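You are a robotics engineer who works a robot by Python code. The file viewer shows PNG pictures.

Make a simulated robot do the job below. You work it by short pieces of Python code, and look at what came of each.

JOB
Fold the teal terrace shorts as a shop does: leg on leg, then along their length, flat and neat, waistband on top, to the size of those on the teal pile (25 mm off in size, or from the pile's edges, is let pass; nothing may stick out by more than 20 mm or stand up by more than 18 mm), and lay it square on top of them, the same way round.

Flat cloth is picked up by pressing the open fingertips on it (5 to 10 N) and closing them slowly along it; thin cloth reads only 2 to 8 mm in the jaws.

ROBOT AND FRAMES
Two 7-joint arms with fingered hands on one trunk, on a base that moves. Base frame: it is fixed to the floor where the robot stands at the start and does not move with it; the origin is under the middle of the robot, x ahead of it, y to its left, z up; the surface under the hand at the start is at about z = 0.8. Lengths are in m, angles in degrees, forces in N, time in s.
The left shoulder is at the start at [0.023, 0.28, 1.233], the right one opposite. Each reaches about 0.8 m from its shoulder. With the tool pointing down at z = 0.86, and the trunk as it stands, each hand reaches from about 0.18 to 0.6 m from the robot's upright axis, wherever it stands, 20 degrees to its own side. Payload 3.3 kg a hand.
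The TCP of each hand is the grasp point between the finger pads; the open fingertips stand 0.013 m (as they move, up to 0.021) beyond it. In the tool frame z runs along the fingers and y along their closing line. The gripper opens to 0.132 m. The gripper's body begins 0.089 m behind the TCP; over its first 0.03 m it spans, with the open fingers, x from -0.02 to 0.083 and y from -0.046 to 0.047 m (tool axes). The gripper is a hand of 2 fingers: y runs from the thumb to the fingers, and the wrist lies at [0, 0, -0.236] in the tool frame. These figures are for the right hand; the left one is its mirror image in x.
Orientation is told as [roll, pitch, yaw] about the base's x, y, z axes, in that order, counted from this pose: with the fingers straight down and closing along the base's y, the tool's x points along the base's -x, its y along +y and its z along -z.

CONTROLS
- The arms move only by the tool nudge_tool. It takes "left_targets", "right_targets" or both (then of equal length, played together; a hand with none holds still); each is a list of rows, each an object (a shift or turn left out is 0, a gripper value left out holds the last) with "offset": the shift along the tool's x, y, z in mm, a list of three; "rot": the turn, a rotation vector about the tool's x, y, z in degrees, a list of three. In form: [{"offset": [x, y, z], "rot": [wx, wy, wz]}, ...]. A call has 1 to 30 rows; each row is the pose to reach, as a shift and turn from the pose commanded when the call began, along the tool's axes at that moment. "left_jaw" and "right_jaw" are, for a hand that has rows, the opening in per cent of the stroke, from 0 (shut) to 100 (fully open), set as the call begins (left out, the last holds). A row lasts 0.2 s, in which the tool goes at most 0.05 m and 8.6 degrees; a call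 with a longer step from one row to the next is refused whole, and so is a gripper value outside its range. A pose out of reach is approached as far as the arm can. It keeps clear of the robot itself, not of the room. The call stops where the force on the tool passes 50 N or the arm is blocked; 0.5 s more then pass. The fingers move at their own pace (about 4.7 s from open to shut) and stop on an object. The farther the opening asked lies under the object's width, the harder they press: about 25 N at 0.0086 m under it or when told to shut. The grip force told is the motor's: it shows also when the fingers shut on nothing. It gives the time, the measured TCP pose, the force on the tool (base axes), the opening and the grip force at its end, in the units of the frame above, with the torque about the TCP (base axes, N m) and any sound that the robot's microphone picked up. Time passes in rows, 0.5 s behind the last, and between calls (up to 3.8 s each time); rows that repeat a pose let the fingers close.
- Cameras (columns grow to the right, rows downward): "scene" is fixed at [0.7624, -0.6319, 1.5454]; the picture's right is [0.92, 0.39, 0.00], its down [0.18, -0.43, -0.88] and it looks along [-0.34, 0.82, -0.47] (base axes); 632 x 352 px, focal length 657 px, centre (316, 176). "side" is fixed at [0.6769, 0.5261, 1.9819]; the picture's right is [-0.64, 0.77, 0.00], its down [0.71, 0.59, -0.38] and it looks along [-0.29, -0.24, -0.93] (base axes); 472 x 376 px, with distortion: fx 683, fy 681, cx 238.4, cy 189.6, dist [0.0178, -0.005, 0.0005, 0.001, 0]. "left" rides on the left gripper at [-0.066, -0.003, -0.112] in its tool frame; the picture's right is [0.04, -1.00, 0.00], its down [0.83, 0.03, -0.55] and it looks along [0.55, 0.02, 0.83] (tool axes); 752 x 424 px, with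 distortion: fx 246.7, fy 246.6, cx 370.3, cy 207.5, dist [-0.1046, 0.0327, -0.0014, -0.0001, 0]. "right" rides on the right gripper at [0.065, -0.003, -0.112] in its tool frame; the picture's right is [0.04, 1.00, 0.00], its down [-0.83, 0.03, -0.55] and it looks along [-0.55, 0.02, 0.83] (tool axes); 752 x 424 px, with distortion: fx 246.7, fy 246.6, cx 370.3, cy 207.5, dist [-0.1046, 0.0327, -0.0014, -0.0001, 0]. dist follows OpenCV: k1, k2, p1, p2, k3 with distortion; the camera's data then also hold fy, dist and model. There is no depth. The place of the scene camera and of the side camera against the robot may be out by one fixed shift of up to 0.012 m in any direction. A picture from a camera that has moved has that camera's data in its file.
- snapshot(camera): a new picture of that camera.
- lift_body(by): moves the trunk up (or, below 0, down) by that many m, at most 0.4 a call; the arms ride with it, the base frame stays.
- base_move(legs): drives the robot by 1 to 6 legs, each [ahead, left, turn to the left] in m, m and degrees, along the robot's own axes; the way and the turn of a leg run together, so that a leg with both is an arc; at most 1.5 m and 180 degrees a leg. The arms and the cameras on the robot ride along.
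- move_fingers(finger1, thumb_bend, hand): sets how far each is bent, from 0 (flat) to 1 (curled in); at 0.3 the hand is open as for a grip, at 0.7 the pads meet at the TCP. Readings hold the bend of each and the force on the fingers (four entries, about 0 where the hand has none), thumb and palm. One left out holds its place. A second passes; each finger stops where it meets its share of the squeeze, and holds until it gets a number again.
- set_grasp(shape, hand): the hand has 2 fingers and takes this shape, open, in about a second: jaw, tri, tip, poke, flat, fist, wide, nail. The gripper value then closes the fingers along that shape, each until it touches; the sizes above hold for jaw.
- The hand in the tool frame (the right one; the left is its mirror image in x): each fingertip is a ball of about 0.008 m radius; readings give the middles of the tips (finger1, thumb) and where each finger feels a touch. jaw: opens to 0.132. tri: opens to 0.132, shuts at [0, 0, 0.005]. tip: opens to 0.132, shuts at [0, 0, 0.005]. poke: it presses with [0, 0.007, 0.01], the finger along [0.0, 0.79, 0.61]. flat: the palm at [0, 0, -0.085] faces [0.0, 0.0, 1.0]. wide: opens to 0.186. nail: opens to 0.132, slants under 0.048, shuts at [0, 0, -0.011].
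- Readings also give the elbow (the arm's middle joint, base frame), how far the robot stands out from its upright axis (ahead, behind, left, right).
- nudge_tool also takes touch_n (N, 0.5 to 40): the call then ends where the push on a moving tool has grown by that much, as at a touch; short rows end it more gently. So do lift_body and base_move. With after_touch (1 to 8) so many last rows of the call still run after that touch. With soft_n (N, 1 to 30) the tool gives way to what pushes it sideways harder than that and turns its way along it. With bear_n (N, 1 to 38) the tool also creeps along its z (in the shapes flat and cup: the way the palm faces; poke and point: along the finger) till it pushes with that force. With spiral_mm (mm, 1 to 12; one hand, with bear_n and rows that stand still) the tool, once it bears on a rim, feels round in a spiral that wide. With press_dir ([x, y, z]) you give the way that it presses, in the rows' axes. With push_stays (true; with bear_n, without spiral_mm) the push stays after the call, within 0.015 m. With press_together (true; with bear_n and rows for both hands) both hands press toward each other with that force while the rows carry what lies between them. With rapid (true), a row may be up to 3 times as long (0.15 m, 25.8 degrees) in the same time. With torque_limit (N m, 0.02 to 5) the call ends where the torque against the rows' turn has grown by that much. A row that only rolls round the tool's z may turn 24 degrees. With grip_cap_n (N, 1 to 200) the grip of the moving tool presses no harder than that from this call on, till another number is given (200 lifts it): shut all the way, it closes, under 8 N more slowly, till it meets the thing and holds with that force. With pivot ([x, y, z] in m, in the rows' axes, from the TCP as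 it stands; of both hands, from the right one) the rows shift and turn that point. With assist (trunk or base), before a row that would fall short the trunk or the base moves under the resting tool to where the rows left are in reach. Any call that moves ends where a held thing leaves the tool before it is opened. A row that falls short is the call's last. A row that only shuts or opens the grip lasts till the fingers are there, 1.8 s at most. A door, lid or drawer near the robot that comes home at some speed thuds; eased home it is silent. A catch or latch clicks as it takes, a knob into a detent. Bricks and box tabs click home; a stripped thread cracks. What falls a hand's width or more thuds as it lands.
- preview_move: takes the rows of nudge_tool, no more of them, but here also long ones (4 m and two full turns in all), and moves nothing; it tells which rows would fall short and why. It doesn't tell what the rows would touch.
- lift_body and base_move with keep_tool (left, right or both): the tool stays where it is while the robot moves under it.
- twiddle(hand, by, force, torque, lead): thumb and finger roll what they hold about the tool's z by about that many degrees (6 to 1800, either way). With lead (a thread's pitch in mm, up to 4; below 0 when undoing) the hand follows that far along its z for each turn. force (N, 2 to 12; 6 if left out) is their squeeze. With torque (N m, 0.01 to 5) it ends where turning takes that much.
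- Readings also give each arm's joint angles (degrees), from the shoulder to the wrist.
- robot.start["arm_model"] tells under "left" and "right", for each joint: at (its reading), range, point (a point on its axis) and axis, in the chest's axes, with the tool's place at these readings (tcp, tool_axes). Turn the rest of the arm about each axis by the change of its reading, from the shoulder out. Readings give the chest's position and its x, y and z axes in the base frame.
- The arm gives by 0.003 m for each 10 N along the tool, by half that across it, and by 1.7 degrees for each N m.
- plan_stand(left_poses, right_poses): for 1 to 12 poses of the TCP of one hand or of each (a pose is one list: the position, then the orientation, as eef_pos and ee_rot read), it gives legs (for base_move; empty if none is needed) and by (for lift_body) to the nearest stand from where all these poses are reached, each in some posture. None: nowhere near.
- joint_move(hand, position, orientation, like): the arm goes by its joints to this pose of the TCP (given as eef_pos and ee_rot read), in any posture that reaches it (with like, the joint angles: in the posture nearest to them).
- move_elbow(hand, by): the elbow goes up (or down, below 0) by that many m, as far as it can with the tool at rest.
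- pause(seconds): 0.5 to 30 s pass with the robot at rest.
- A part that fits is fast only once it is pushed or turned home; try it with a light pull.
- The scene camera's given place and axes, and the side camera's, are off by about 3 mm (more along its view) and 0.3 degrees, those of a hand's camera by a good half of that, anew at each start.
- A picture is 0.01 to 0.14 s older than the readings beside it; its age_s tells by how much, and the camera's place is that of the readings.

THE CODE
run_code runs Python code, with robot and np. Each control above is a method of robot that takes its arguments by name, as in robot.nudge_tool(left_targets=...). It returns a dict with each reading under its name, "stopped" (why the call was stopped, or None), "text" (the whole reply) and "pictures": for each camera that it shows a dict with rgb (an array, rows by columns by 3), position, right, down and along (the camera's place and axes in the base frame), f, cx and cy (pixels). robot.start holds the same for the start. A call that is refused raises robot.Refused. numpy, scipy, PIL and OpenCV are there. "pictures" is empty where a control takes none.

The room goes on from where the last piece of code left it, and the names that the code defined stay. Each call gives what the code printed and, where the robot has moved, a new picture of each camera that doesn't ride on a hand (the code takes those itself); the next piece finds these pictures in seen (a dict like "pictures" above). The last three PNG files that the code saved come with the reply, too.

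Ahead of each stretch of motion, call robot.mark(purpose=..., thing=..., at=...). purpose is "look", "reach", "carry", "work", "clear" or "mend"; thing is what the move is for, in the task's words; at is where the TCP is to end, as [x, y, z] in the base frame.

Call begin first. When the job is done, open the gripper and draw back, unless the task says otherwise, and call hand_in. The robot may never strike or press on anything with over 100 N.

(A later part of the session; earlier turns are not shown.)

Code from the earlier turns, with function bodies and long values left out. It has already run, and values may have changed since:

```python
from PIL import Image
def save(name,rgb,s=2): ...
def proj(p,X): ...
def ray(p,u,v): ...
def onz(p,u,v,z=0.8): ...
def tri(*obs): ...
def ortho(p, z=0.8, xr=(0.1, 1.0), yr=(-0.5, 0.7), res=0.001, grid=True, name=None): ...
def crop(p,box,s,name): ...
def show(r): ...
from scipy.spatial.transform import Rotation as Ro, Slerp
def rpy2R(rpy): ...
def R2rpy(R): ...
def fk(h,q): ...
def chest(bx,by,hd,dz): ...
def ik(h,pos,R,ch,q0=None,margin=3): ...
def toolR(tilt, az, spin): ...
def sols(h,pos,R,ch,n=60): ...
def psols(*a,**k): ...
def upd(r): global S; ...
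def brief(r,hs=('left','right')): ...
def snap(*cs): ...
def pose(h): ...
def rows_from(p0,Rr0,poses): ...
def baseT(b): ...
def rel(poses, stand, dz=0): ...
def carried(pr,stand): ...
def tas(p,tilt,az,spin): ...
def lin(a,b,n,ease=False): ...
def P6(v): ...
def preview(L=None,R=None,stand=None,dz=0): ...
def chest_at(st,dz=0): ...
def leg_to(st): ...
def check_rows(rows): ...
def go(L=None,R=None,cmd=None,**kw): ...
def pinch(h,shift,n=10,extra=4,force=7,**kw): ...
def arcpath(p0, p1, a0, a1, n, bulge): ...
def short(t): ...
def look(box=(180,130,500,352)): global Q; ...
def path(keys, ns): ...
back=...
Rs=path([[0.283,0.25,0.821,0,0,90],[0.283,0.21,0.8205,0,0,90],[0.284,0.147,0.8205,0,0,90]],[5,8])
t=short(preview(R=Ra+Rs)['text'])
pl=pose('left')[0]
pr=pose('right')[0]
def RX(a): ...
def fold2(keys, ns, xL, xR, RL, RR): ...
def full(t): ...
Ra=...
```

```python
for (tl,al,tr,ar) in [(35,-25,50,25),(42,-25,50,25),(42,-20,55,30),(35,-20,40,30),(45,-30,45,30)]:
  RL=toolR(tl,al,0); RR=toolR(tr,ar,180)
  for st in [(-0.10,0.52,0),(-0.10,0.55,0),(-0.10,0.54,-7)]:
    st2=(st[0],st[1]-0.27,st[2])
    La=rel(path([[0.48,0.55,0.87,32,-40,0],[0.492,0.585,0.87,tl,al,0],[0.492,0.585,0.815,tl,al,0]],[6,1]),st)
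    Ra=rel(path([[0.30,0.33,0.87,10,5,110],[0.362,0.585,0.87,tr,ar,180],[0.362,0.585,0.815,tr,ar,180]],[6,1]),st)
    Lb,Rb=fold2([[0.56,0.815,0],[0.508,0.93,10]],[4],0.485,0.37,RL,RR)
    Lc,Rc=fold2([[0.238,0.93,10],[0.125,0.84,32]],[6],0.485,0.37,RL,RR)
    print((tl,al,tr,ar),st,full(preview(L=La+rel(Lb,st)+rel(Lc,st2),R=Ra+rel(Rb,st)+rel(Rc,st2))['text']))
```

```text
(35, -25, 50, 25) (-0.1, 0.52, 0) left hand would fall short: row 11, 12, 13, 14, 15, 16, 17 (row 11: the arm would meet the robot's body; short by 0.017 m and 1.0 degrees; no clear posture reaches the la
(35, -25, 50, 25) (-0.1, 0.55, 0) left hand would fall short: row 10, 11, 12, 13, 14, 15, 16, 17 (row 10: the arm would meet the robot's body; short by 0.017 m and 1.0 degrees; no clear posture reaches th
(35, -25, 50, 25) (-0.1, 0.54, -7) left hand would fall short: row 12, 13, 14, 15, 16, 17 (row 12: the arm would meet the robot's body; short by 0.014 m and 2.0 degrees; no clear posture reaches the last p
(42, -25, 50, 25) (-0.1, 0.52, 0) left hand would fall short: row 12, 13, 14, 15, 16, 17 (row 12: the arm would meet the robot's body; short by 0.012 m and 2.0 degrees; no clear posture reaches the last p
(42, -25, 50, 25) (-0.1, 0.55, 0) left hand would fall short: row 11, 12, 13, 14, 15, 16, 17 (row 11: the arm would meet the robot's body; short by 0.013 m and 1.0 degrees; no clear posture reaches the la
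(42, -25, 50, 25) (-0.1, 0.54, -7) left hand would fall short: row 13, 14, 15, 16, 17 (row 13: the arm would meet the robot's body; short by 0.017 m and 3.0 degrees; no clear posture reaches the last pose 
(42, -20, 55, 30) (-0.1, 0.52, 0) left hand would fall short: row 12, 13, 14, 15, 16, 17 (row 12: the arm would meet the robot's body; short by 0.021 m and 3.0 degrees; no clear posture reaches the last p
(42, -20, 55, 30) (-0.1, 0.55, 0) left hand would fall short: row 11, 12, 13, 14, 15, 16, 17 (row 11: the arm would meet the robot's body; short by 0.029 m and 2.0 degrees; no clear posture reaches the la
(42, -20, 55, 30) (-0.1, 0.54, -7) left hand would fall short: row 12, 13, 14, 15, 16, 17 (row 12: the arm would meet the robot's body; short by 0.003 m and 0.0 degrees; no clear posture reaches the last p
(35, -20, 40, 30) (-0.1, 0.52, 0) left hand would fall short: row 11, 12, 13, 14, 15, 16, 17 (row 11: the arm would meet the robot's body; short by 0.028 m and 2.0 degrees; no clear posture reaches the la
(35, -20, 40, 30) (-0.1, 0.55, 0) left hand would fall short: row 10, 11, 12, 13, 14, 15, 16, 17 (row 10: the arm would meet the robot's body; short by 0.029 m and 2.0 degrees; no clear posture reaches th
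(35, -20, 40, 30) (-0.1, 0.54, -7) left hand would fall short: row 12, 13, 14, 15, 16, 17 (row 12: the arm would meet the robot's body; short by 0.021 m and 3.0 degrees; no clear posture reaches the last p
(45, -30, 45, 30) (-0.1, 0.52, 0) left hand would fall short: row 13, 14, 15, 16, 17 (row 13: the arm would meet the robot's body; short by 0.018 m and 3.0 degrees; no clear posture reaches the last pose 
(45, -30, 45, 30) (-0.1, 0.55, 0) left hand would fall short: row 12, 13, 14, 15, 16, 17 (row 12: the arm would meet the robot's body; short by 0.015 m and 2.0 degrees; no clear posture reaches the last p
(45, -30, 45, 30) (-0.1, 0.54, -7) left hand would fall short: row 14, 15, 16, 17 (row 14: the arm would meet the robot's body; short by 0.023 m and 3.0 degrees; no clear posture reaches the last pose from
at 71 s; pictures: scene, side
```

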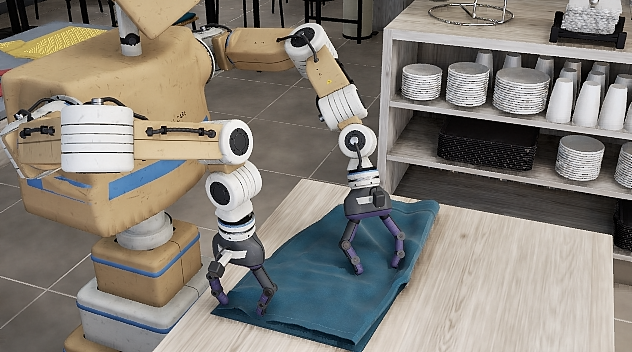

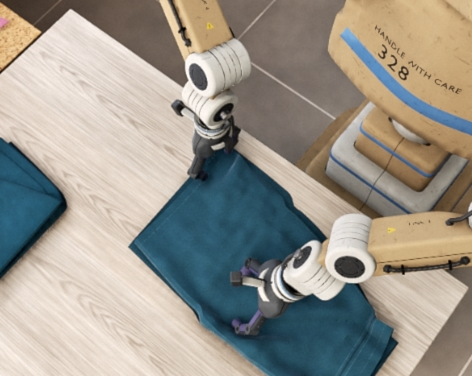

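```python
for (tl,al,tr,ar) in [(42,-25,50,25),(45,-30,47,28)]:
  RL=toolR(tl,al,0); RR=toolR(tr,ar,180)
  for st in [(-0.105,0.52,-4),(-0.11,0.54,-8),(-0.11,0.57,-8),(-0.115,0.60,-14),(-0.115,0.63,-14)]:
    st2=(st[0],st[1]-0.32,st[2])
    La=rel(path([[0.48,0.55,0.87,32,-40,0],[0.495,0.585,0.87,tl,al,0],[0.495,0.585,0.815,tl,al,0]],[6,1]),st)
    Ra=rel(path([[0.30,0.33,0.87,10,5,110],[0.37,0.585,0.87,tr,ar,180],[0.37,0.585,0.815,tr,ar,180]],[6,1]),st)
    Lb,Rb=fold2([[0.56,0.815,0],[0.52,0.90,0]],[4],0.484,0.381,RL,RR)
    Lc,Rc=fold2([[0.20,0.90,0],[0.125,0.838,18]],[6],0.484,0.381,RL,RR)
    print((tl,al,tr,ar),st,full(preview(L=La+rel(Lb,st)+rel(Lc,st2),R=Ra+rel(Rb,st)+rel(Rc,st2))['text']))
```

```text
(42, -25, 50, 25) (-0.105, 0.52, -4) left hand would fall short: row 16, 17 (row 16: the arm would meet the robot's body; short by 0.014 m and 3.0 degrees; no clear posture reaches the last pose from here; i
(42, -25, 50, 25) (-0.11, 0.54, -8) left hand would fall short: row 16, 17 (row 16: the arm would meet the robot's body; short by 0.011 m and 2.0 degrees; no clear posture reaches the last pose from here; i
(42, -25, 50, 25) (-0.11, 0.57, -8) left hand would fall short: row 15, 16, 17 (row 15: the arm would meet the robot's body; short by 0.013 m and 2.0 degrees; no clear posture reaches the last pose from her
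(42, -25, 50, 25) (-0.115, 0.6, -14) left hand would fall short: row 15, 16, 17 (row 15: the arm would meet the robot's body; short by 0.007 m and 1.0 degrees; no clear posture reaches the last pose from her
(42, -25, 50, 25) (-0.115, 0.63, -14) left hand would fall short: row 14, 15, 16, 17 (row 14: the arm would meet the robot's body; short by 0.01 m and 2.0 degrees; no clear posture reaches the last pose from 
(45, -30, 47, 28) (-0.105, 0.52, -4) left hand would fall short: row 17 (row 17: the arm would meet the robot's body; short by 0.015 m and 3.0 degrees; another posture of the arm reaches the last pose; with 
(45, -30, 47, 28) (-0.11, 0.54, -8) left hand would fall short: row 17 (row 17: the arm would meet the robot's body; short by 0.011 m and 2.0 degrees; another posture of the arm reaches the last pose; with 
(45, -30, 47, 28) (-0.11, 0.57, -8) left hand would fall short: row 16, 17 (row 16: the arm would meet the robot's body; short by 0.014 m and 3.0 degrees; no clear posture reaches the last pose from here; i
(45, -30, 47, 28) (-0.115, 0.6, -14) left hand would fall short: row 16, 17 (row 16: the arm would meet the robot's body; short by 0.007 m and 1.0 degrees; no clear posture reaches the last pose from here; i
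(45, -30, 47, 28) (-0.115, 0.63, -14) left hand would fall short: row 15, 16, 17 (row 15: the arm would meet the robot's body; short by 0.011 m and 2.0 degrees; no clear posture reaches the last pose from her
at 71 s; pictures: scene, side
```

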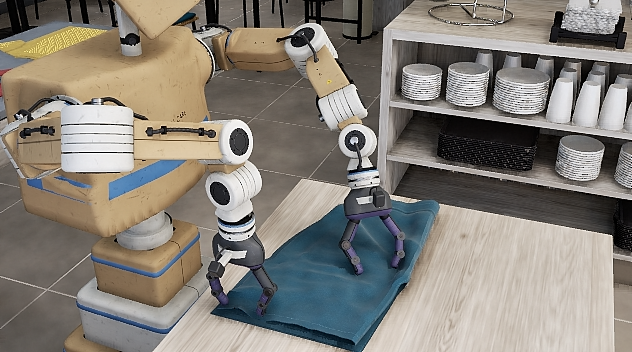

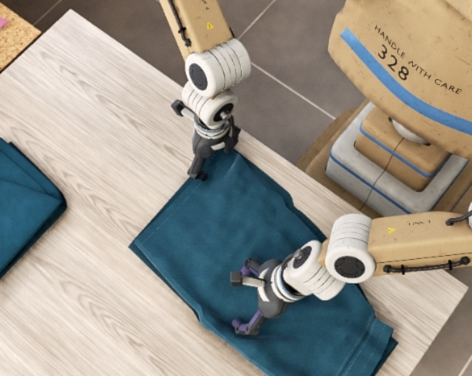

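```python
tl,al,tr,ar=45,-30,47,28
RL=toolR(tl,al,0); RR=toolR(tr,ar,180)
st=(-0.11,0.52,-8)
Le=back([0.49,0.575,0.885,tl,al,0]); Re=back([0.362,0.575,0.885,tr,ar,180]); print(np.round(Le,3),np.round(Re,3))
La=path([[*pl,30,-50,0],[pl[0],pl[1]+0.005,0.85,31,-48,0],Le],[3,13])
Ra=path([[*pr,0,0,90],[pr[0],pr[1]+0.01,0.85,2,3,97],Re],[3,13])
Ld=rel([tas([0.495,0.585,0.813],tl,al,0)],st); Rd=rel([tas([0.37,0.585,0.813],tr,ar,180)],st)
t=full(preview(L=La+Ld,R=Ra+Rd)['text']); print(t, check_rows(rows_from(*pose('right'),Ra)))
```

```text
[  0.484   0.518   0.885  45.    -21.6     0.   ] [  0.358   0.499   0.885  47.     36.4   180.   ]
every row is in reach [44.8 13.6]
at 71 s; pictures: scene, side
```

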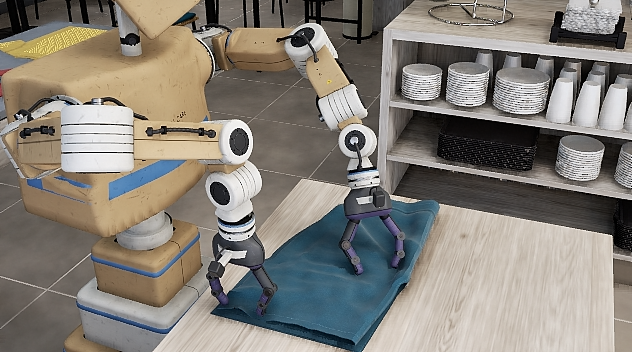

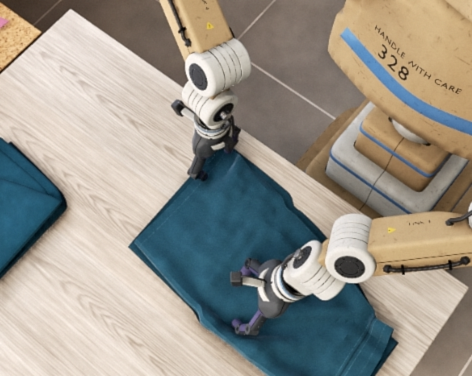

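```python
La=path([[*pl,30,-50,0],[pl[0],pl[1]+0.005,0.85,31,-48,0],Le],[4,22])
Ra=path([[*pr,0,0,90],[pr[0],pr[1]+0.01,0.85,3,4,101],Re],[4,22])
t=full(preview(L=La+Ld,R=Ra+Rd)['text']); print(t, check_rows(rows_from(*pose('right'),Ra))); assert 'every' in t
robot.mark(purpose='reach',thing='teal terrace shorts, waistband',at=[0.37,0.585,0.815])
r=go(La,Ra)
r=robot.base_move(legs=[leg_to(st)]); brief(r)
Q=snap('left','right','scene','side'); crop(Q['scene'],(180,130,500,352),4,'a.png')
ortho(Q['left'],z=0.807,xr=(0.25,0.6),yr=(0.4,0.7),res=0.0004,name='o_left.png'); ortho(Q['right'],z=0.807,xr=(0.25,0.6),yr=(0.4,0.7),res=0.0004,name='o_right.png')
```

```text
every row is in reach [26.8  6.5]
t 77.8 stopped None base [-0.1011, 0.3755, 0.4] chest [-0.083, 0.3805, 1.0852]
  left [0.4844, 0.5187, 0.8846] [-0.4, -44.8, -21.1] F [0.3, -0.6, -0.1] gap 0.0561 grip 0.2 q [115.1, 25.8, -117.4, 97.8, -40.3, -17.9, -131.7] elb [0.189, 0.765, 1.172] tips [[-0.0002, 0.0355, 0.0044], [-0.0002, -0.036, 0.0038]]
  right [0.3575, 0.4992, 0.8854] [0.3, 47.2, -143.6] F [0.2, 0.3, 2.0] gap 0.0554 grip 0.0 q [122.1, -14.0, -115.7, 95.7, -43.0, -21.9, -104.8] elb [0.182, 0.195, 1.205] tips [[0.0006, 0.0363, 0.0052], [-0.0002, -0.0363, 0.0052]]
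t 80.4 stopped None base [-0.1098, 0.5241, -8.1] chest [-0.092, 0.5224, 1.0854]
  left [0.4891, 0.5774, 0.8848] [-0.5, -44.9, -29.4] F [-0.3, -0.8, 0.2] gap 0.0561 grip 0.1 q [115.1, 25.8, -117.4, 97.9, -40.3, -17.9, -131.7] elb [0.233, 0.863, 1.172] tips [[-0.0002, 0.0355, 0.0044], [-0.0002, -0.036, 0.0038]]
  right [0.3609, 0.5762, 0.8852] [0.2, 47.0, -151.8] F [0.1, 0.4, 2.1] gap 0.0554 grip 0.0 q [117.5, -11.7, -110.6, 94.9, -47.9, -24.1, -109.1] elb [0.153, 0.289, 1.188] tips [[0.0006, 0.0363, 0.0052], [-0.0002, -0.0363, 0.0052]]
at 80 s; pictures: scene, side, a.png, o_left.png, o_right.png
```

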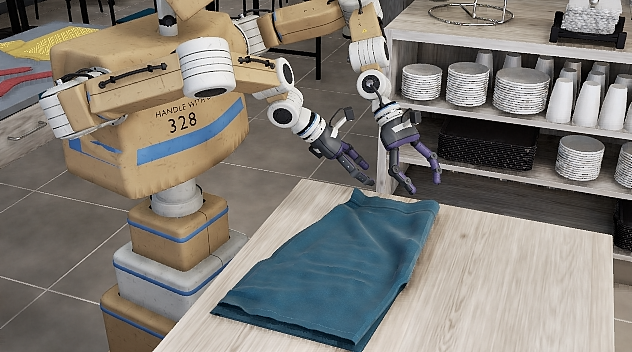

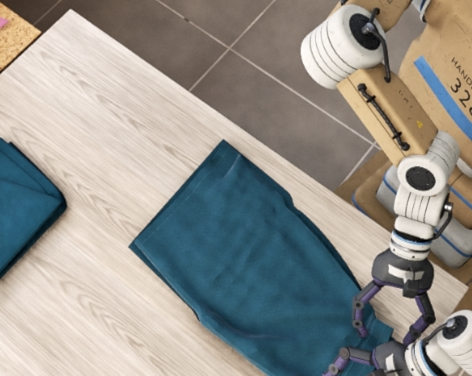

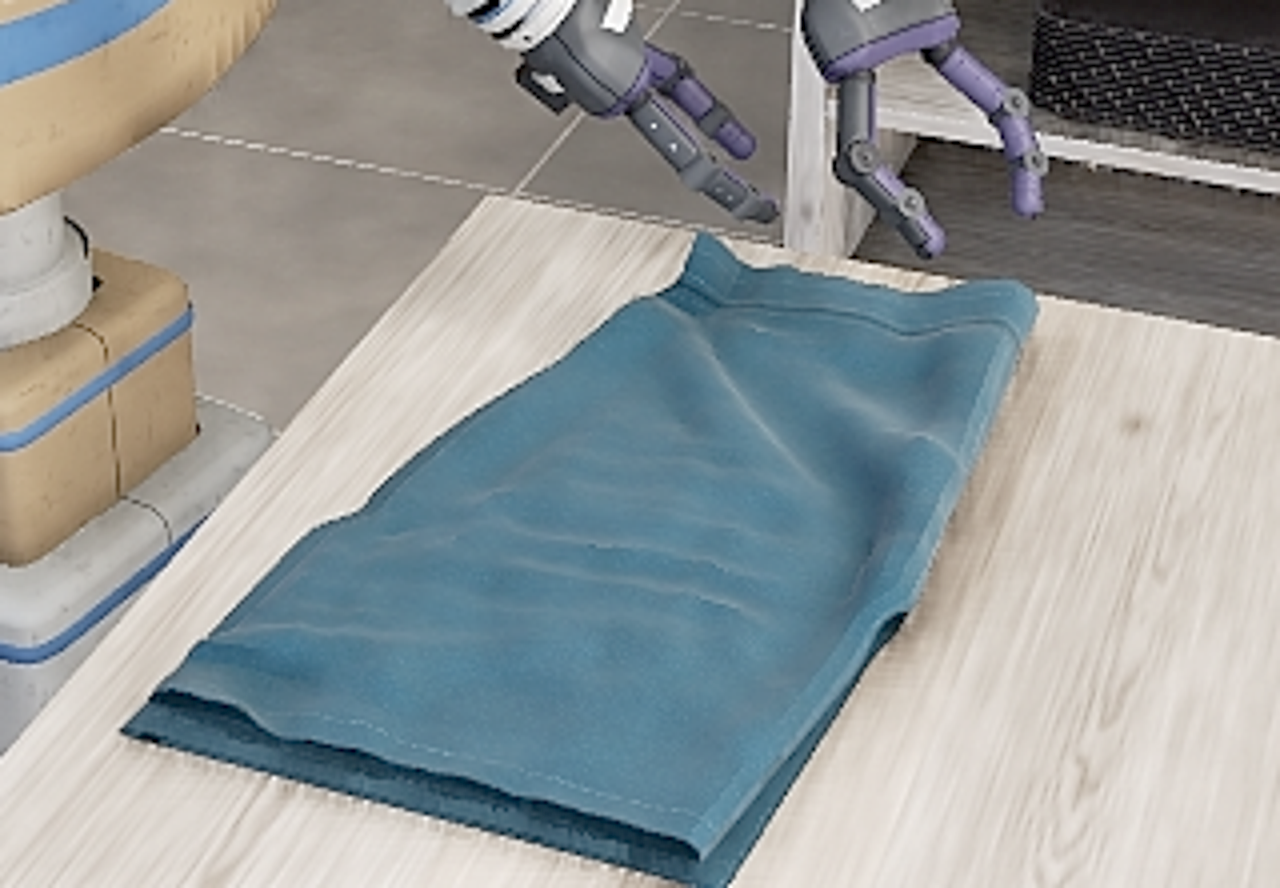

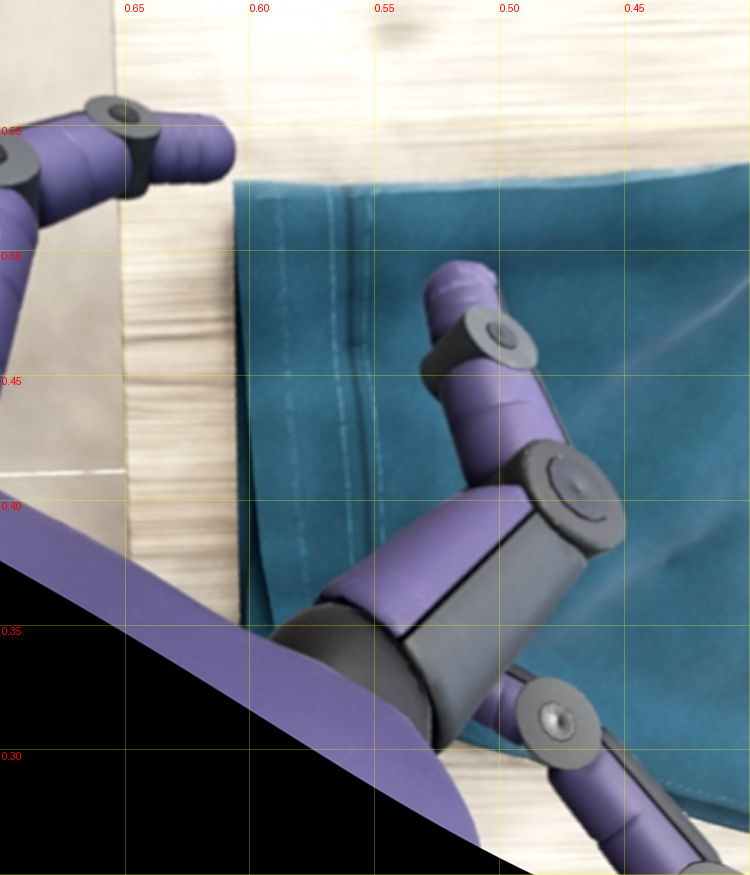

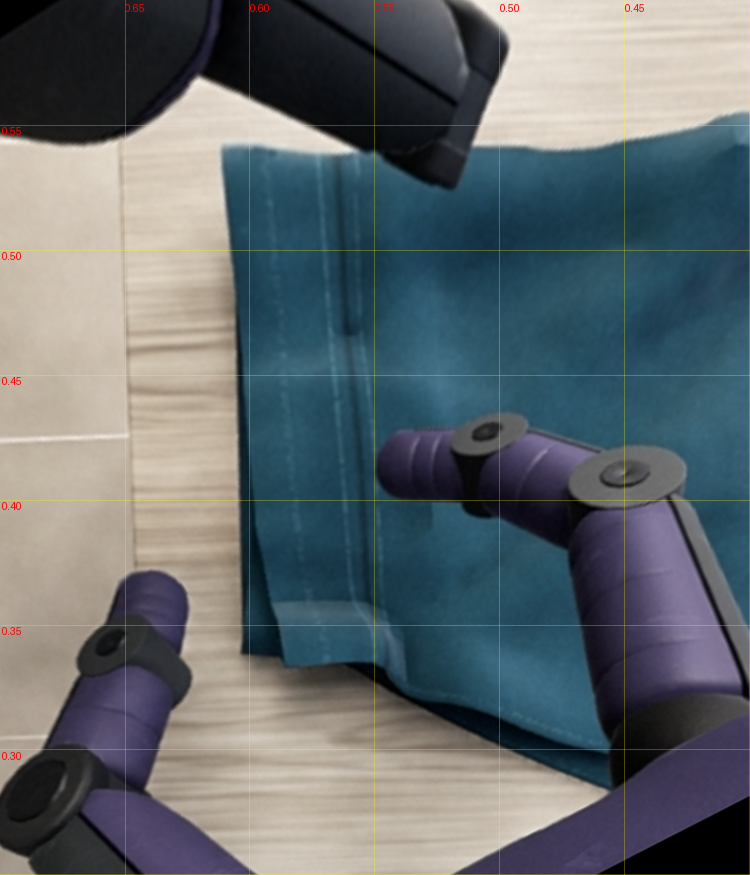

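```python
def rolled(tilt,az,spin,roll):
    # roll > 0 lowers the fingertip on the left (+y) side
    ax=np.array([np.cos(np.radians(az)),np.sin(np.radians(az)),0])
    return Ro.from_rotvec(-ax*np.radians(roll)).as_matrix()@toolR(tilt,az,spin)
def interp(a,b,n):
    sl=Slerp([0,1],Ro.from_matrix([a[1],b[1]]))
    return [(a[0]+(b[0]-a[0])*t,sl(t).as_matrix()) for t in np.arange(1,n+1)/n]
RL=rolled(45,-29,0,3); RR=rolled(47,27,180,3)
gl=np.array([0.489,0.586,0.83]); gr=np.array([0.369,0.581,0.83])
La=interp(pose('left'),(gl,RL),5); Ra=interp(pose('right'),(gr,RR),5)
Ld=interp((gl,RL),(gl-[0,0,0.024],RL),12); Rd=interp((gr,RR),(gr-[0,0,0.024],RR),12)
r=preview(L=La+Ld,R=Ra+Rd); print(r['text']); assert 'every' in r['text']
robot.mark(purpose='reach',thing='teal terrace shorts, waistband',at=[0.369,0.581,0.815])
r=go(La+Ld,Ra+Rd,touch_n=5)
def lr():
    global Q
    Q=snap('left','right','scene','side')
    Image.fromarray(np.vstack([Q['left']['rgb'],Q['right']['rgb']])).resize((1128,1272),Image.LANCZOS).save('lr.png')
lr(); crop(Q['scene'],(280,120,480,260),6,'a.png')
```

```text
every row is in reach
left fingertips at the last pose, as now bent (base frame): [[0.509, 0.615, 0.8], [0.473, 0.552, 0.805]]
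right fingertips at the last pose, as now bent (base frame): [[0.389, 0.55, 0.805], [0.356, 0.614, 0.801]]
t 85.2 stopped stopped in row 15 (right hand): the force on the tool changed by as much as was asked; the commanded pose now lies on the row's line, as far along as the tool got base [-0.1097, 0.524, -8.1] chest [-0.0924, 0.5218, 1.086]
  left [0.4889, 0.5856, 0.8158] [-4.2, -45.0, -25.9] F [-0.2, -0.1, 0.8] gap 0.0545 grip 0.1 q [105.3, 27.9, -120.3, 96.1, -30.1, -23.1, -137.5] elb [0.241, 0.872, 1.125] tips [[-0.0002, 0.0355, 0.0044], [0.0006, -0.036, 0.0048]]
  right [0.3692, 0.5812, 0.8154] [4.3, 47.0, -149.7] F [0.6, 0.1, 4.7] gap 0.0557 grip 0.1 q [103.4, -15.3, -112.6, 86.6, -47.9, -33.7, -117.8] elb [0.167, 0.304, 1.121] tips [[0.0006, 0.0363, 0.0052], [-0.0002, -0.0363, 0.0052]]
at 85 s; pictures: scene, side, lr.png, a.png
```

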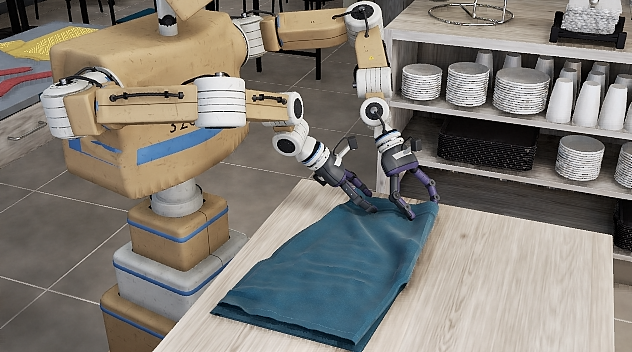

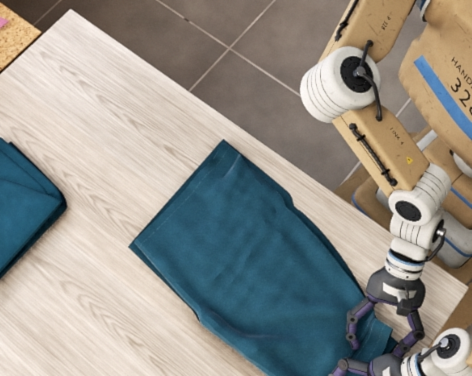

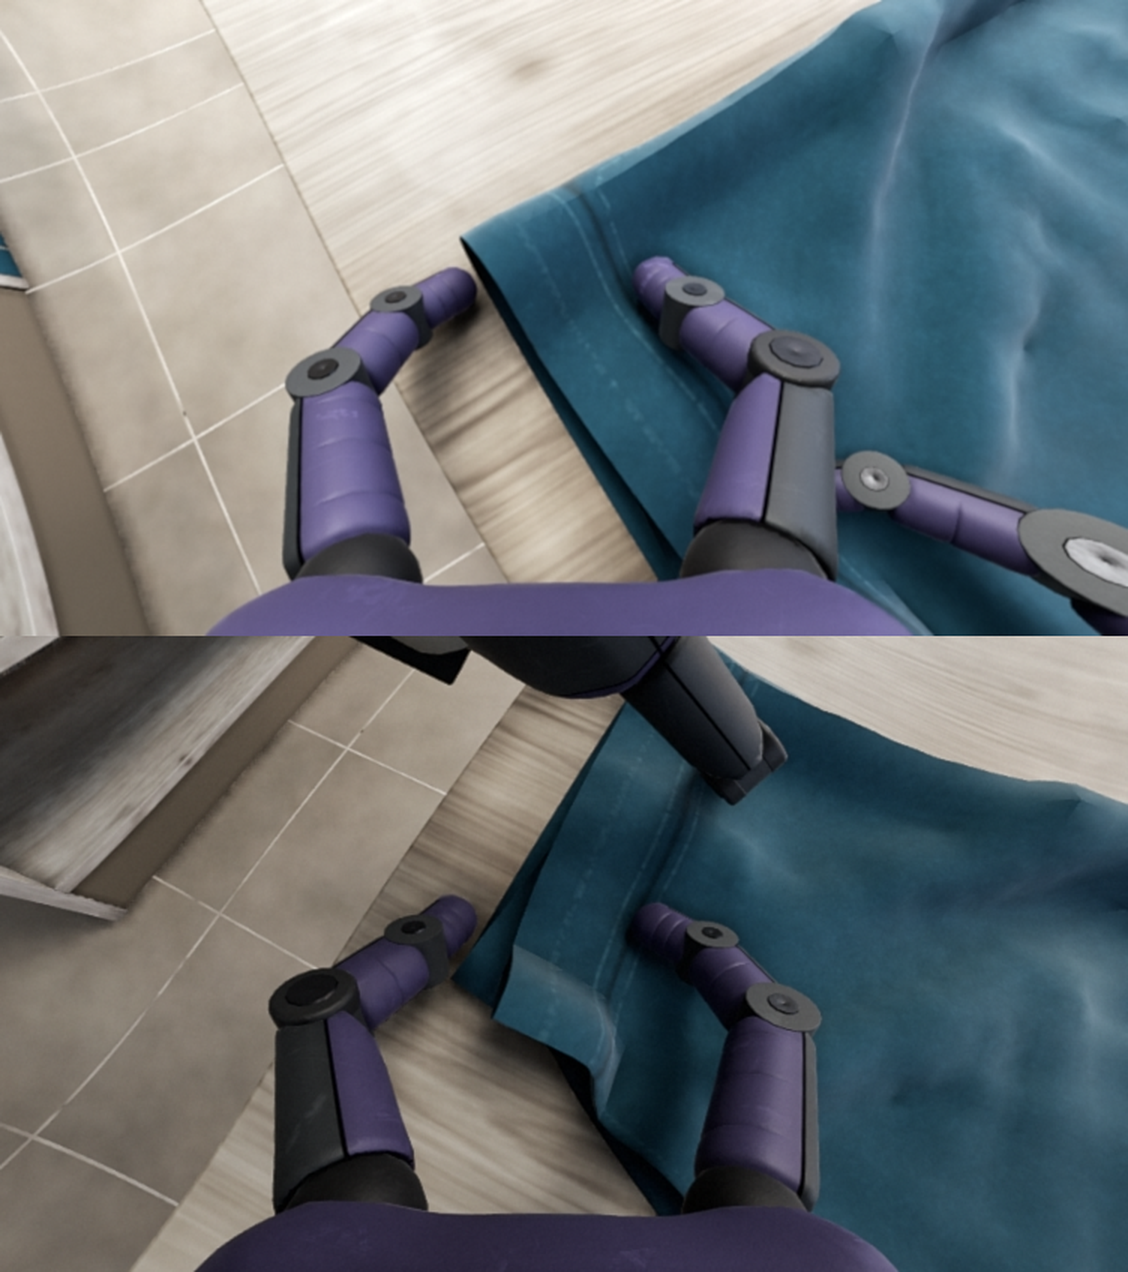

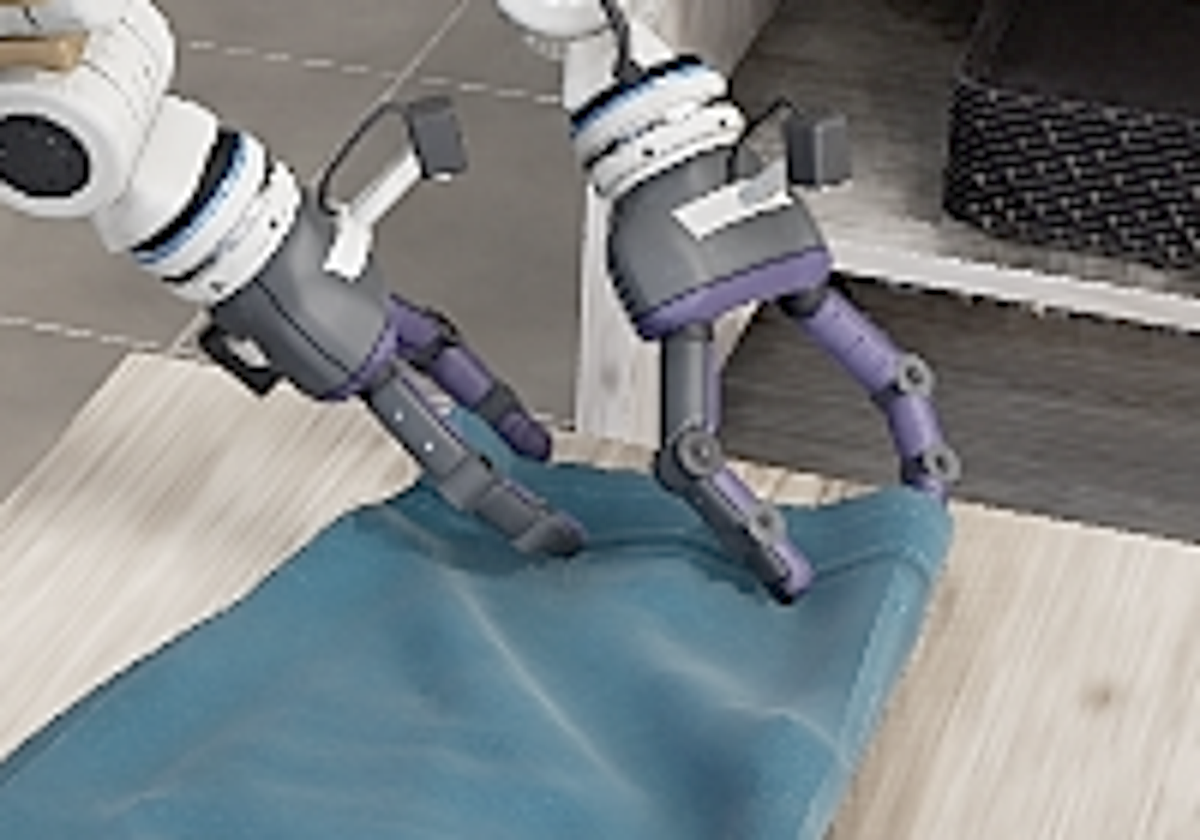

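```python
robot.mark(purpose='reach',thing='teal terrace shorts, waistband',at=[0.376,0.562,0.814])
r=pinch('right',[0.007,-0.018,0])
lr(); crop(Q['scene'],(280,120,480,260),6,'a.png')
```

```text
t 88.5 stopped None base [-0.1097, 0.524, -8.1] chest [-0.0925, 0.5216, 1.0861]
  left [0.4889, 0.5857, 0.8155] [-4.2, -45.0, -26.0] F [-0.2, 0.0, 1.1] gap 0.0557 grip 0.0 q [105.3, 27.9, -120.4, 96.1, -30.0, -23.1, -137.6] elb [0.241, 0.872, 1.125] tips [[-0.0002, 0.0355, 0.0044], [0.0006, -0.036, 0.0048]]
  right [0.3765, 0.5624, 0.8145] [4.7, 47.1, -149.6] F [1.8, 0.0, 8.4] gap 0.0129 grip 24.9 q [103.8, -12.0, -113.8, 88.9, -45.8, -33.9, -119.4] elb [0.17, 0.287, 1.123] tips [[0.0001, 0.0215, 0.0029], [0.0004, 0.0036, 0.0011]]
[0.1, 0.0, 0.1, 0.1, 0.0, 0.0]
at 88 s; pictures: scene, side, lr.png, a.png
```

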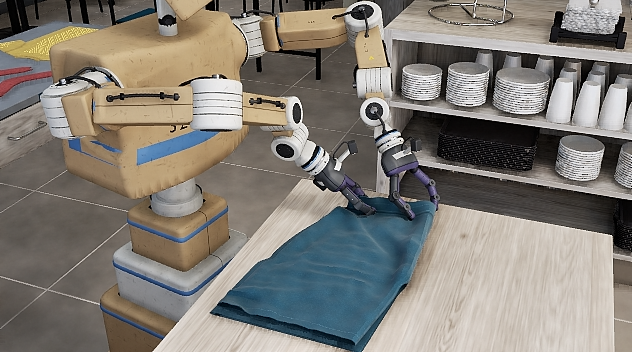

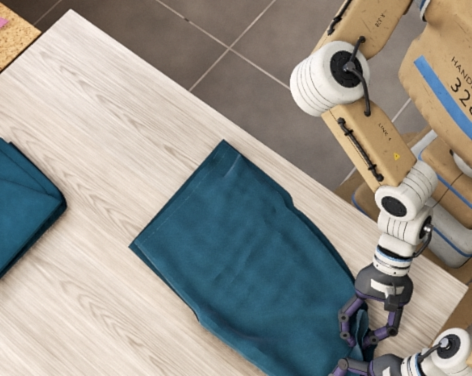

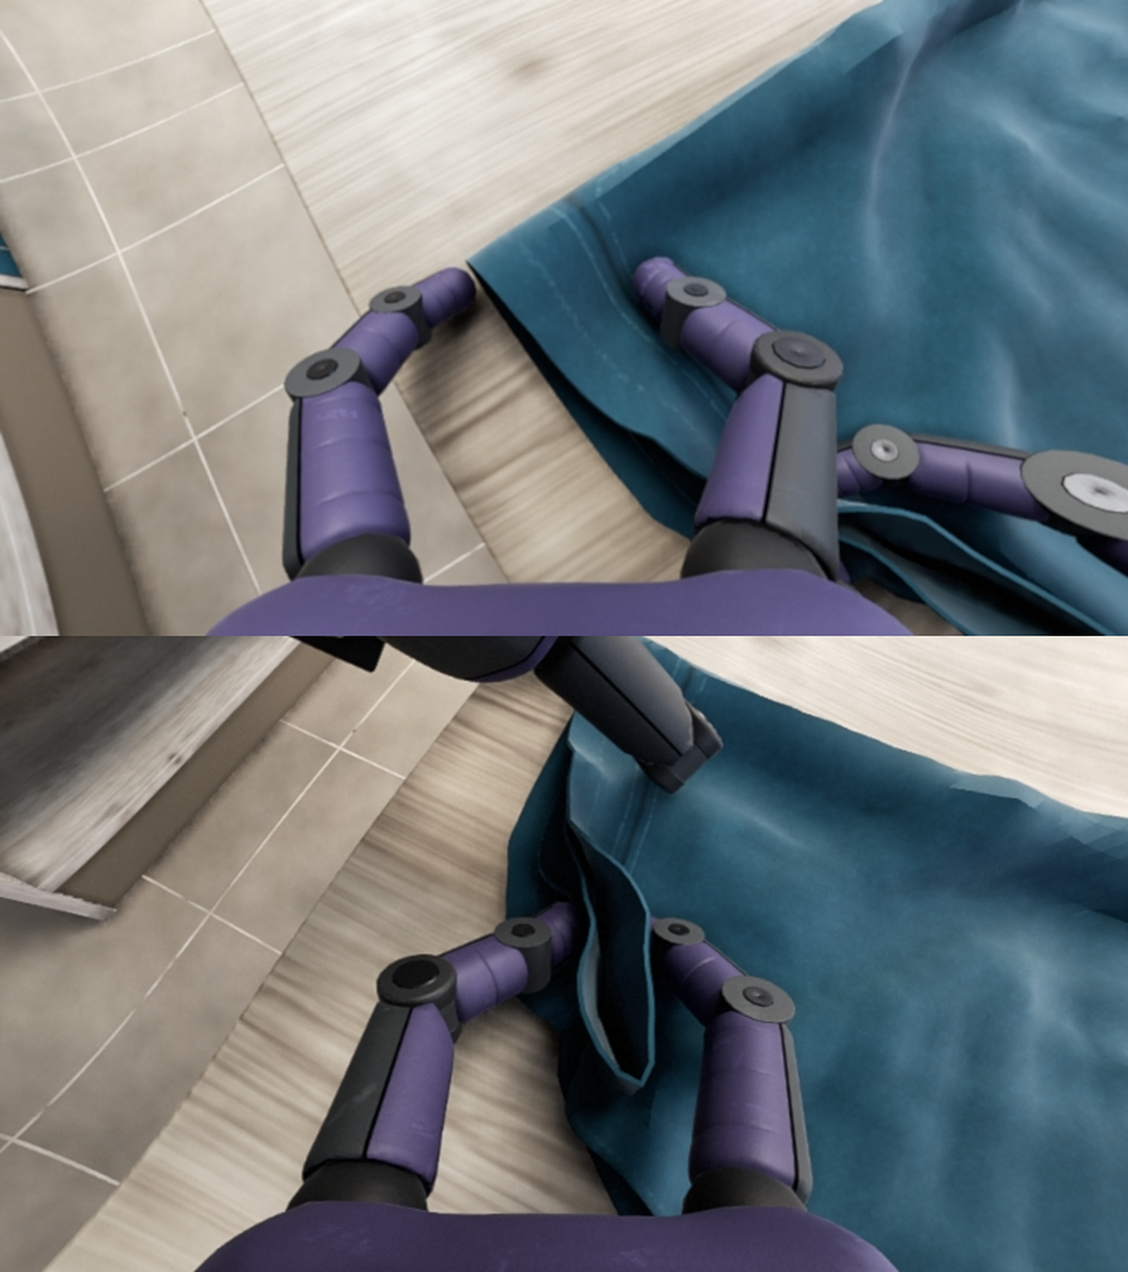

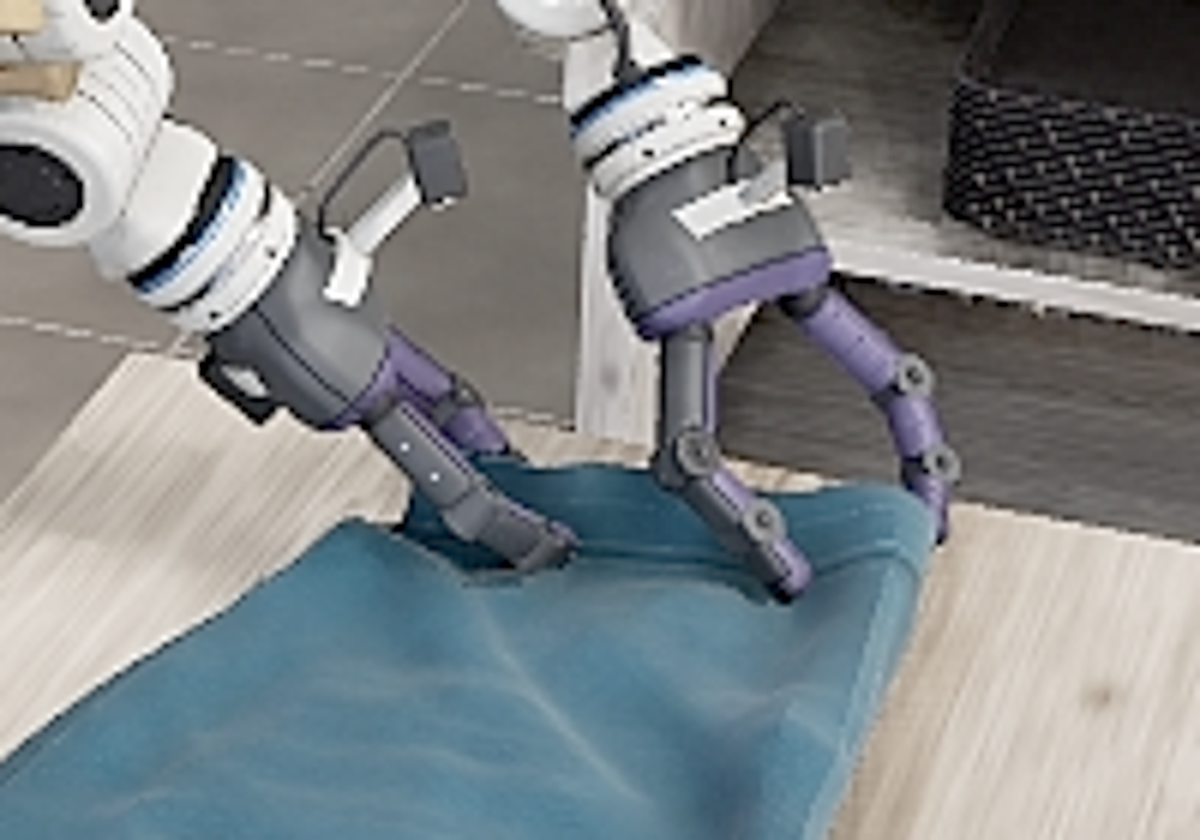

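```python
def press(h,force=6,n=3):
    p,R=pose(h)
    r=robot.nudge_tool(**{h+'_targets':[{'offset':[0,0,0]}]*n},bear_n=force,press_dir=(R.T@np.array([0,0,-1.])).round(3).tolist()); brief(r,(h,)); return r
robot.mark(purpose='reach',thing='teal terrace shorts, waistband',at=[0.482,0.567,0.814])
press('left',6)
r=pinch('left',[-0.007,-0.018,0])
lr(); crop(Q['scene'],(280,120,480,260),6,'a.png')
```

```text
t 89.4 stopped None base [-0.1097, 0.524, -8.1] chest [-0.0931, 0.5217, 1.0862]
  left [0.4889, 0.5858, 0.8154] [-4.0, -45.2, -26.0] F [-0.6, -0.1, 5.7] gap 0.0547 grip 0.1 q [105.1, 27.9, -120.4, 96.1, -29.8, -23.5, -137.8] elb [0.241, 0.872, 1.124] tips [[-0.0002, 0.0355, 0.0044], [0.0006, -0.036, 0.0048]]
t 92.8 stopped None base [-0.1097, 0.524, -8.1] chest [-0.0938, 0.5213, 1.0862]
  left [0.4799, 0.5653, 0.8148] [-4.6, -45.2, -25.8] F [-5.4, -2.6, 8.8] gap 0.0131 grip 24.9 q [104.5, 25.1, -119.3, 96.1, -31.3, -25.0, -135.2] elb [0.245, 0.858, 1.123] tips [[-0.0001, 0.0164, 0.0015], [-0.0004, -0.0022, 0.0026]]
  right [0.3765, 0.5624, 0.8147] [4.7, 47.2, -149.5] F [2.5, 1.2, 8.3] gap 0.0124 grip 24.8 q [103.7, -12.1, -113.9, 88.6, -45.6, -33.8, -119.7] elb [0.17, 0.288, 1.122] tips [[0.0001, 0.0215, 0.0029], [0.0004, 0.0036, 0.0011]]
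[0.1, 0.0, 0.1, 0.1, 0.1, 0.0]
at 93 s; pictures: scene, side, lr.png, a.png
```

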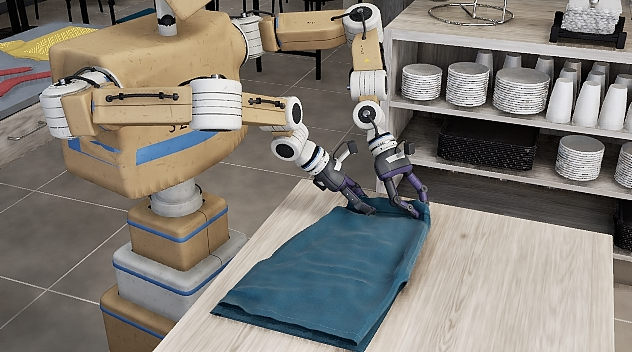

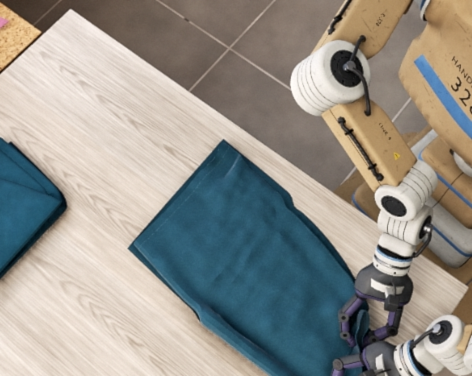

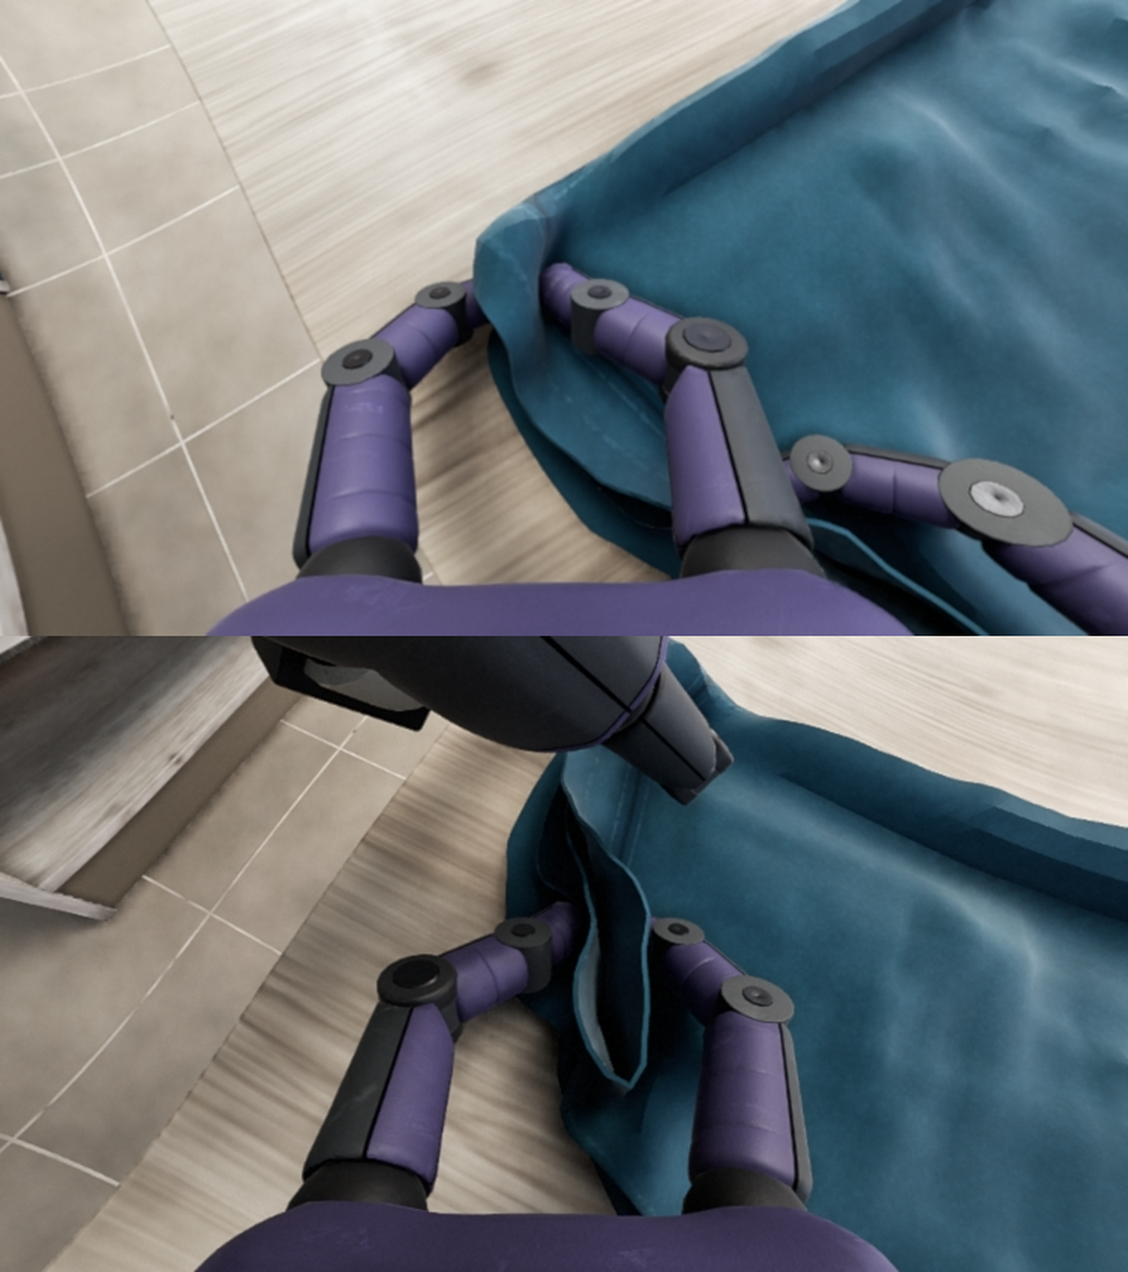

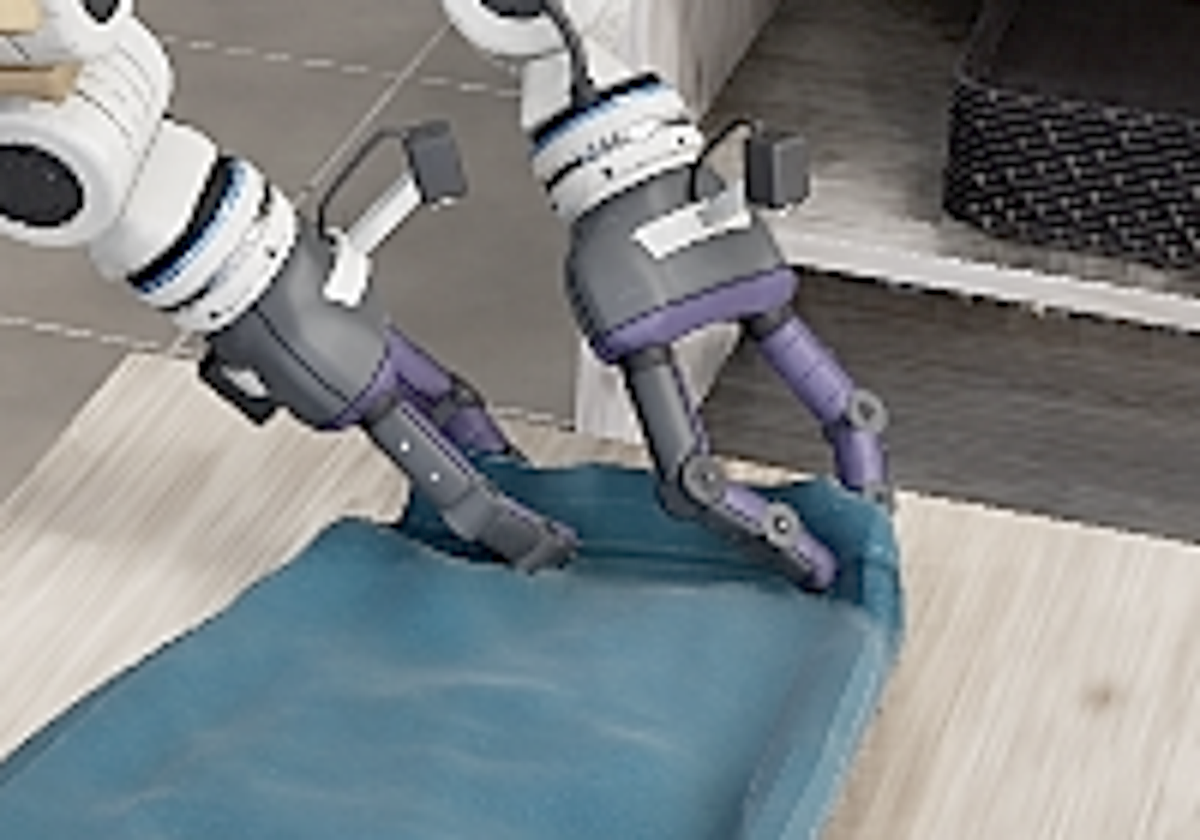

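```python
(pl,RL),(pr,RR)=pose('left'),pose('right')
print(pl,pr)
def both(keys,ns,dl=(0,0,0),dr=(0,0,0)):
    # keys: shift x,y,z and roll about x, from where the hands stand now; dl, dr: extra shift of each, spread over the way
    from scipy.interpolate import PchipInterpolator
    (pl,RL),(pr,RR)=pose('left'),pose('right')
    t=np.r_[0,np.cumsum(ns)]; f=PchipInterpolator(t,np.array([[0,0,0,0]]+keys,float)); L=[];R=[]
    for i in range(1,t[-1]+1):
        v=f(i); s=i/t[-1]
        L.append((pl+v[:3]+s*np.array(dl),RX(v[3])@RL)); R.append((pr+v[:3]+s*np.array(dr),RX(v[3])@RR))
    return L,R
Lb,Rb=both([[0,-0.008,0.03,0],[0,-0.04,0.088,0]],[4,6],dl=(0.002,0,0))
t=full(preview(L=Lb,R=Rb)['text']); print(t); assert 'every' in t
robot.mark(purpose='work',thing='teal terrace shorts, fold along their length',at=[0.377,0.135,0.84])
r=go(Lb,Rb)
lr(); crop(Q['scene'],(180,110,500,352),4,'a.png'); crop(Q['side'],(110,110,472,376),3,'b.png')
```

```text
[0.4799 0.5653 0.8148] [0.3765 0.5624 0.8147]
every row is in reach
t 95.6 stopped None base [-0.1097, 0.524, -8.1] chest [-0.092, 0.5209, 1.086]
  left [0.4838, 0.5263, 0.8983] [-4.2, -44.9, -26.0] F [-2.2, -0.8, -0.7] gap 0.0076 grip 24.5 q [113.8, 18.7, -112.4, 92.9, -44.4, -17.1, -126.3] elb [0.239, 0.826, 1.173] tips [[0.0002, 0.0168, 0.0031], [0.0, 0.0, 0.0035]]
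  right [0.3771, 0.5219, 0.9005] [4.3, 46.9, -149.8] F [2.7, 1.2, 1.5] gap 0.0097 grip 25.0 q [115.1, -2.1, -105.8, 99.5, -53.6, -26.2, -115.8] elb [0.16, 0.24, 1.183] tips [[-0.0007, 0.0206, 0.0036], [0.0001, 0.003, 0.0026]]
at 96 s; pictures: scene, side, lr.png, a.png, b.png
```

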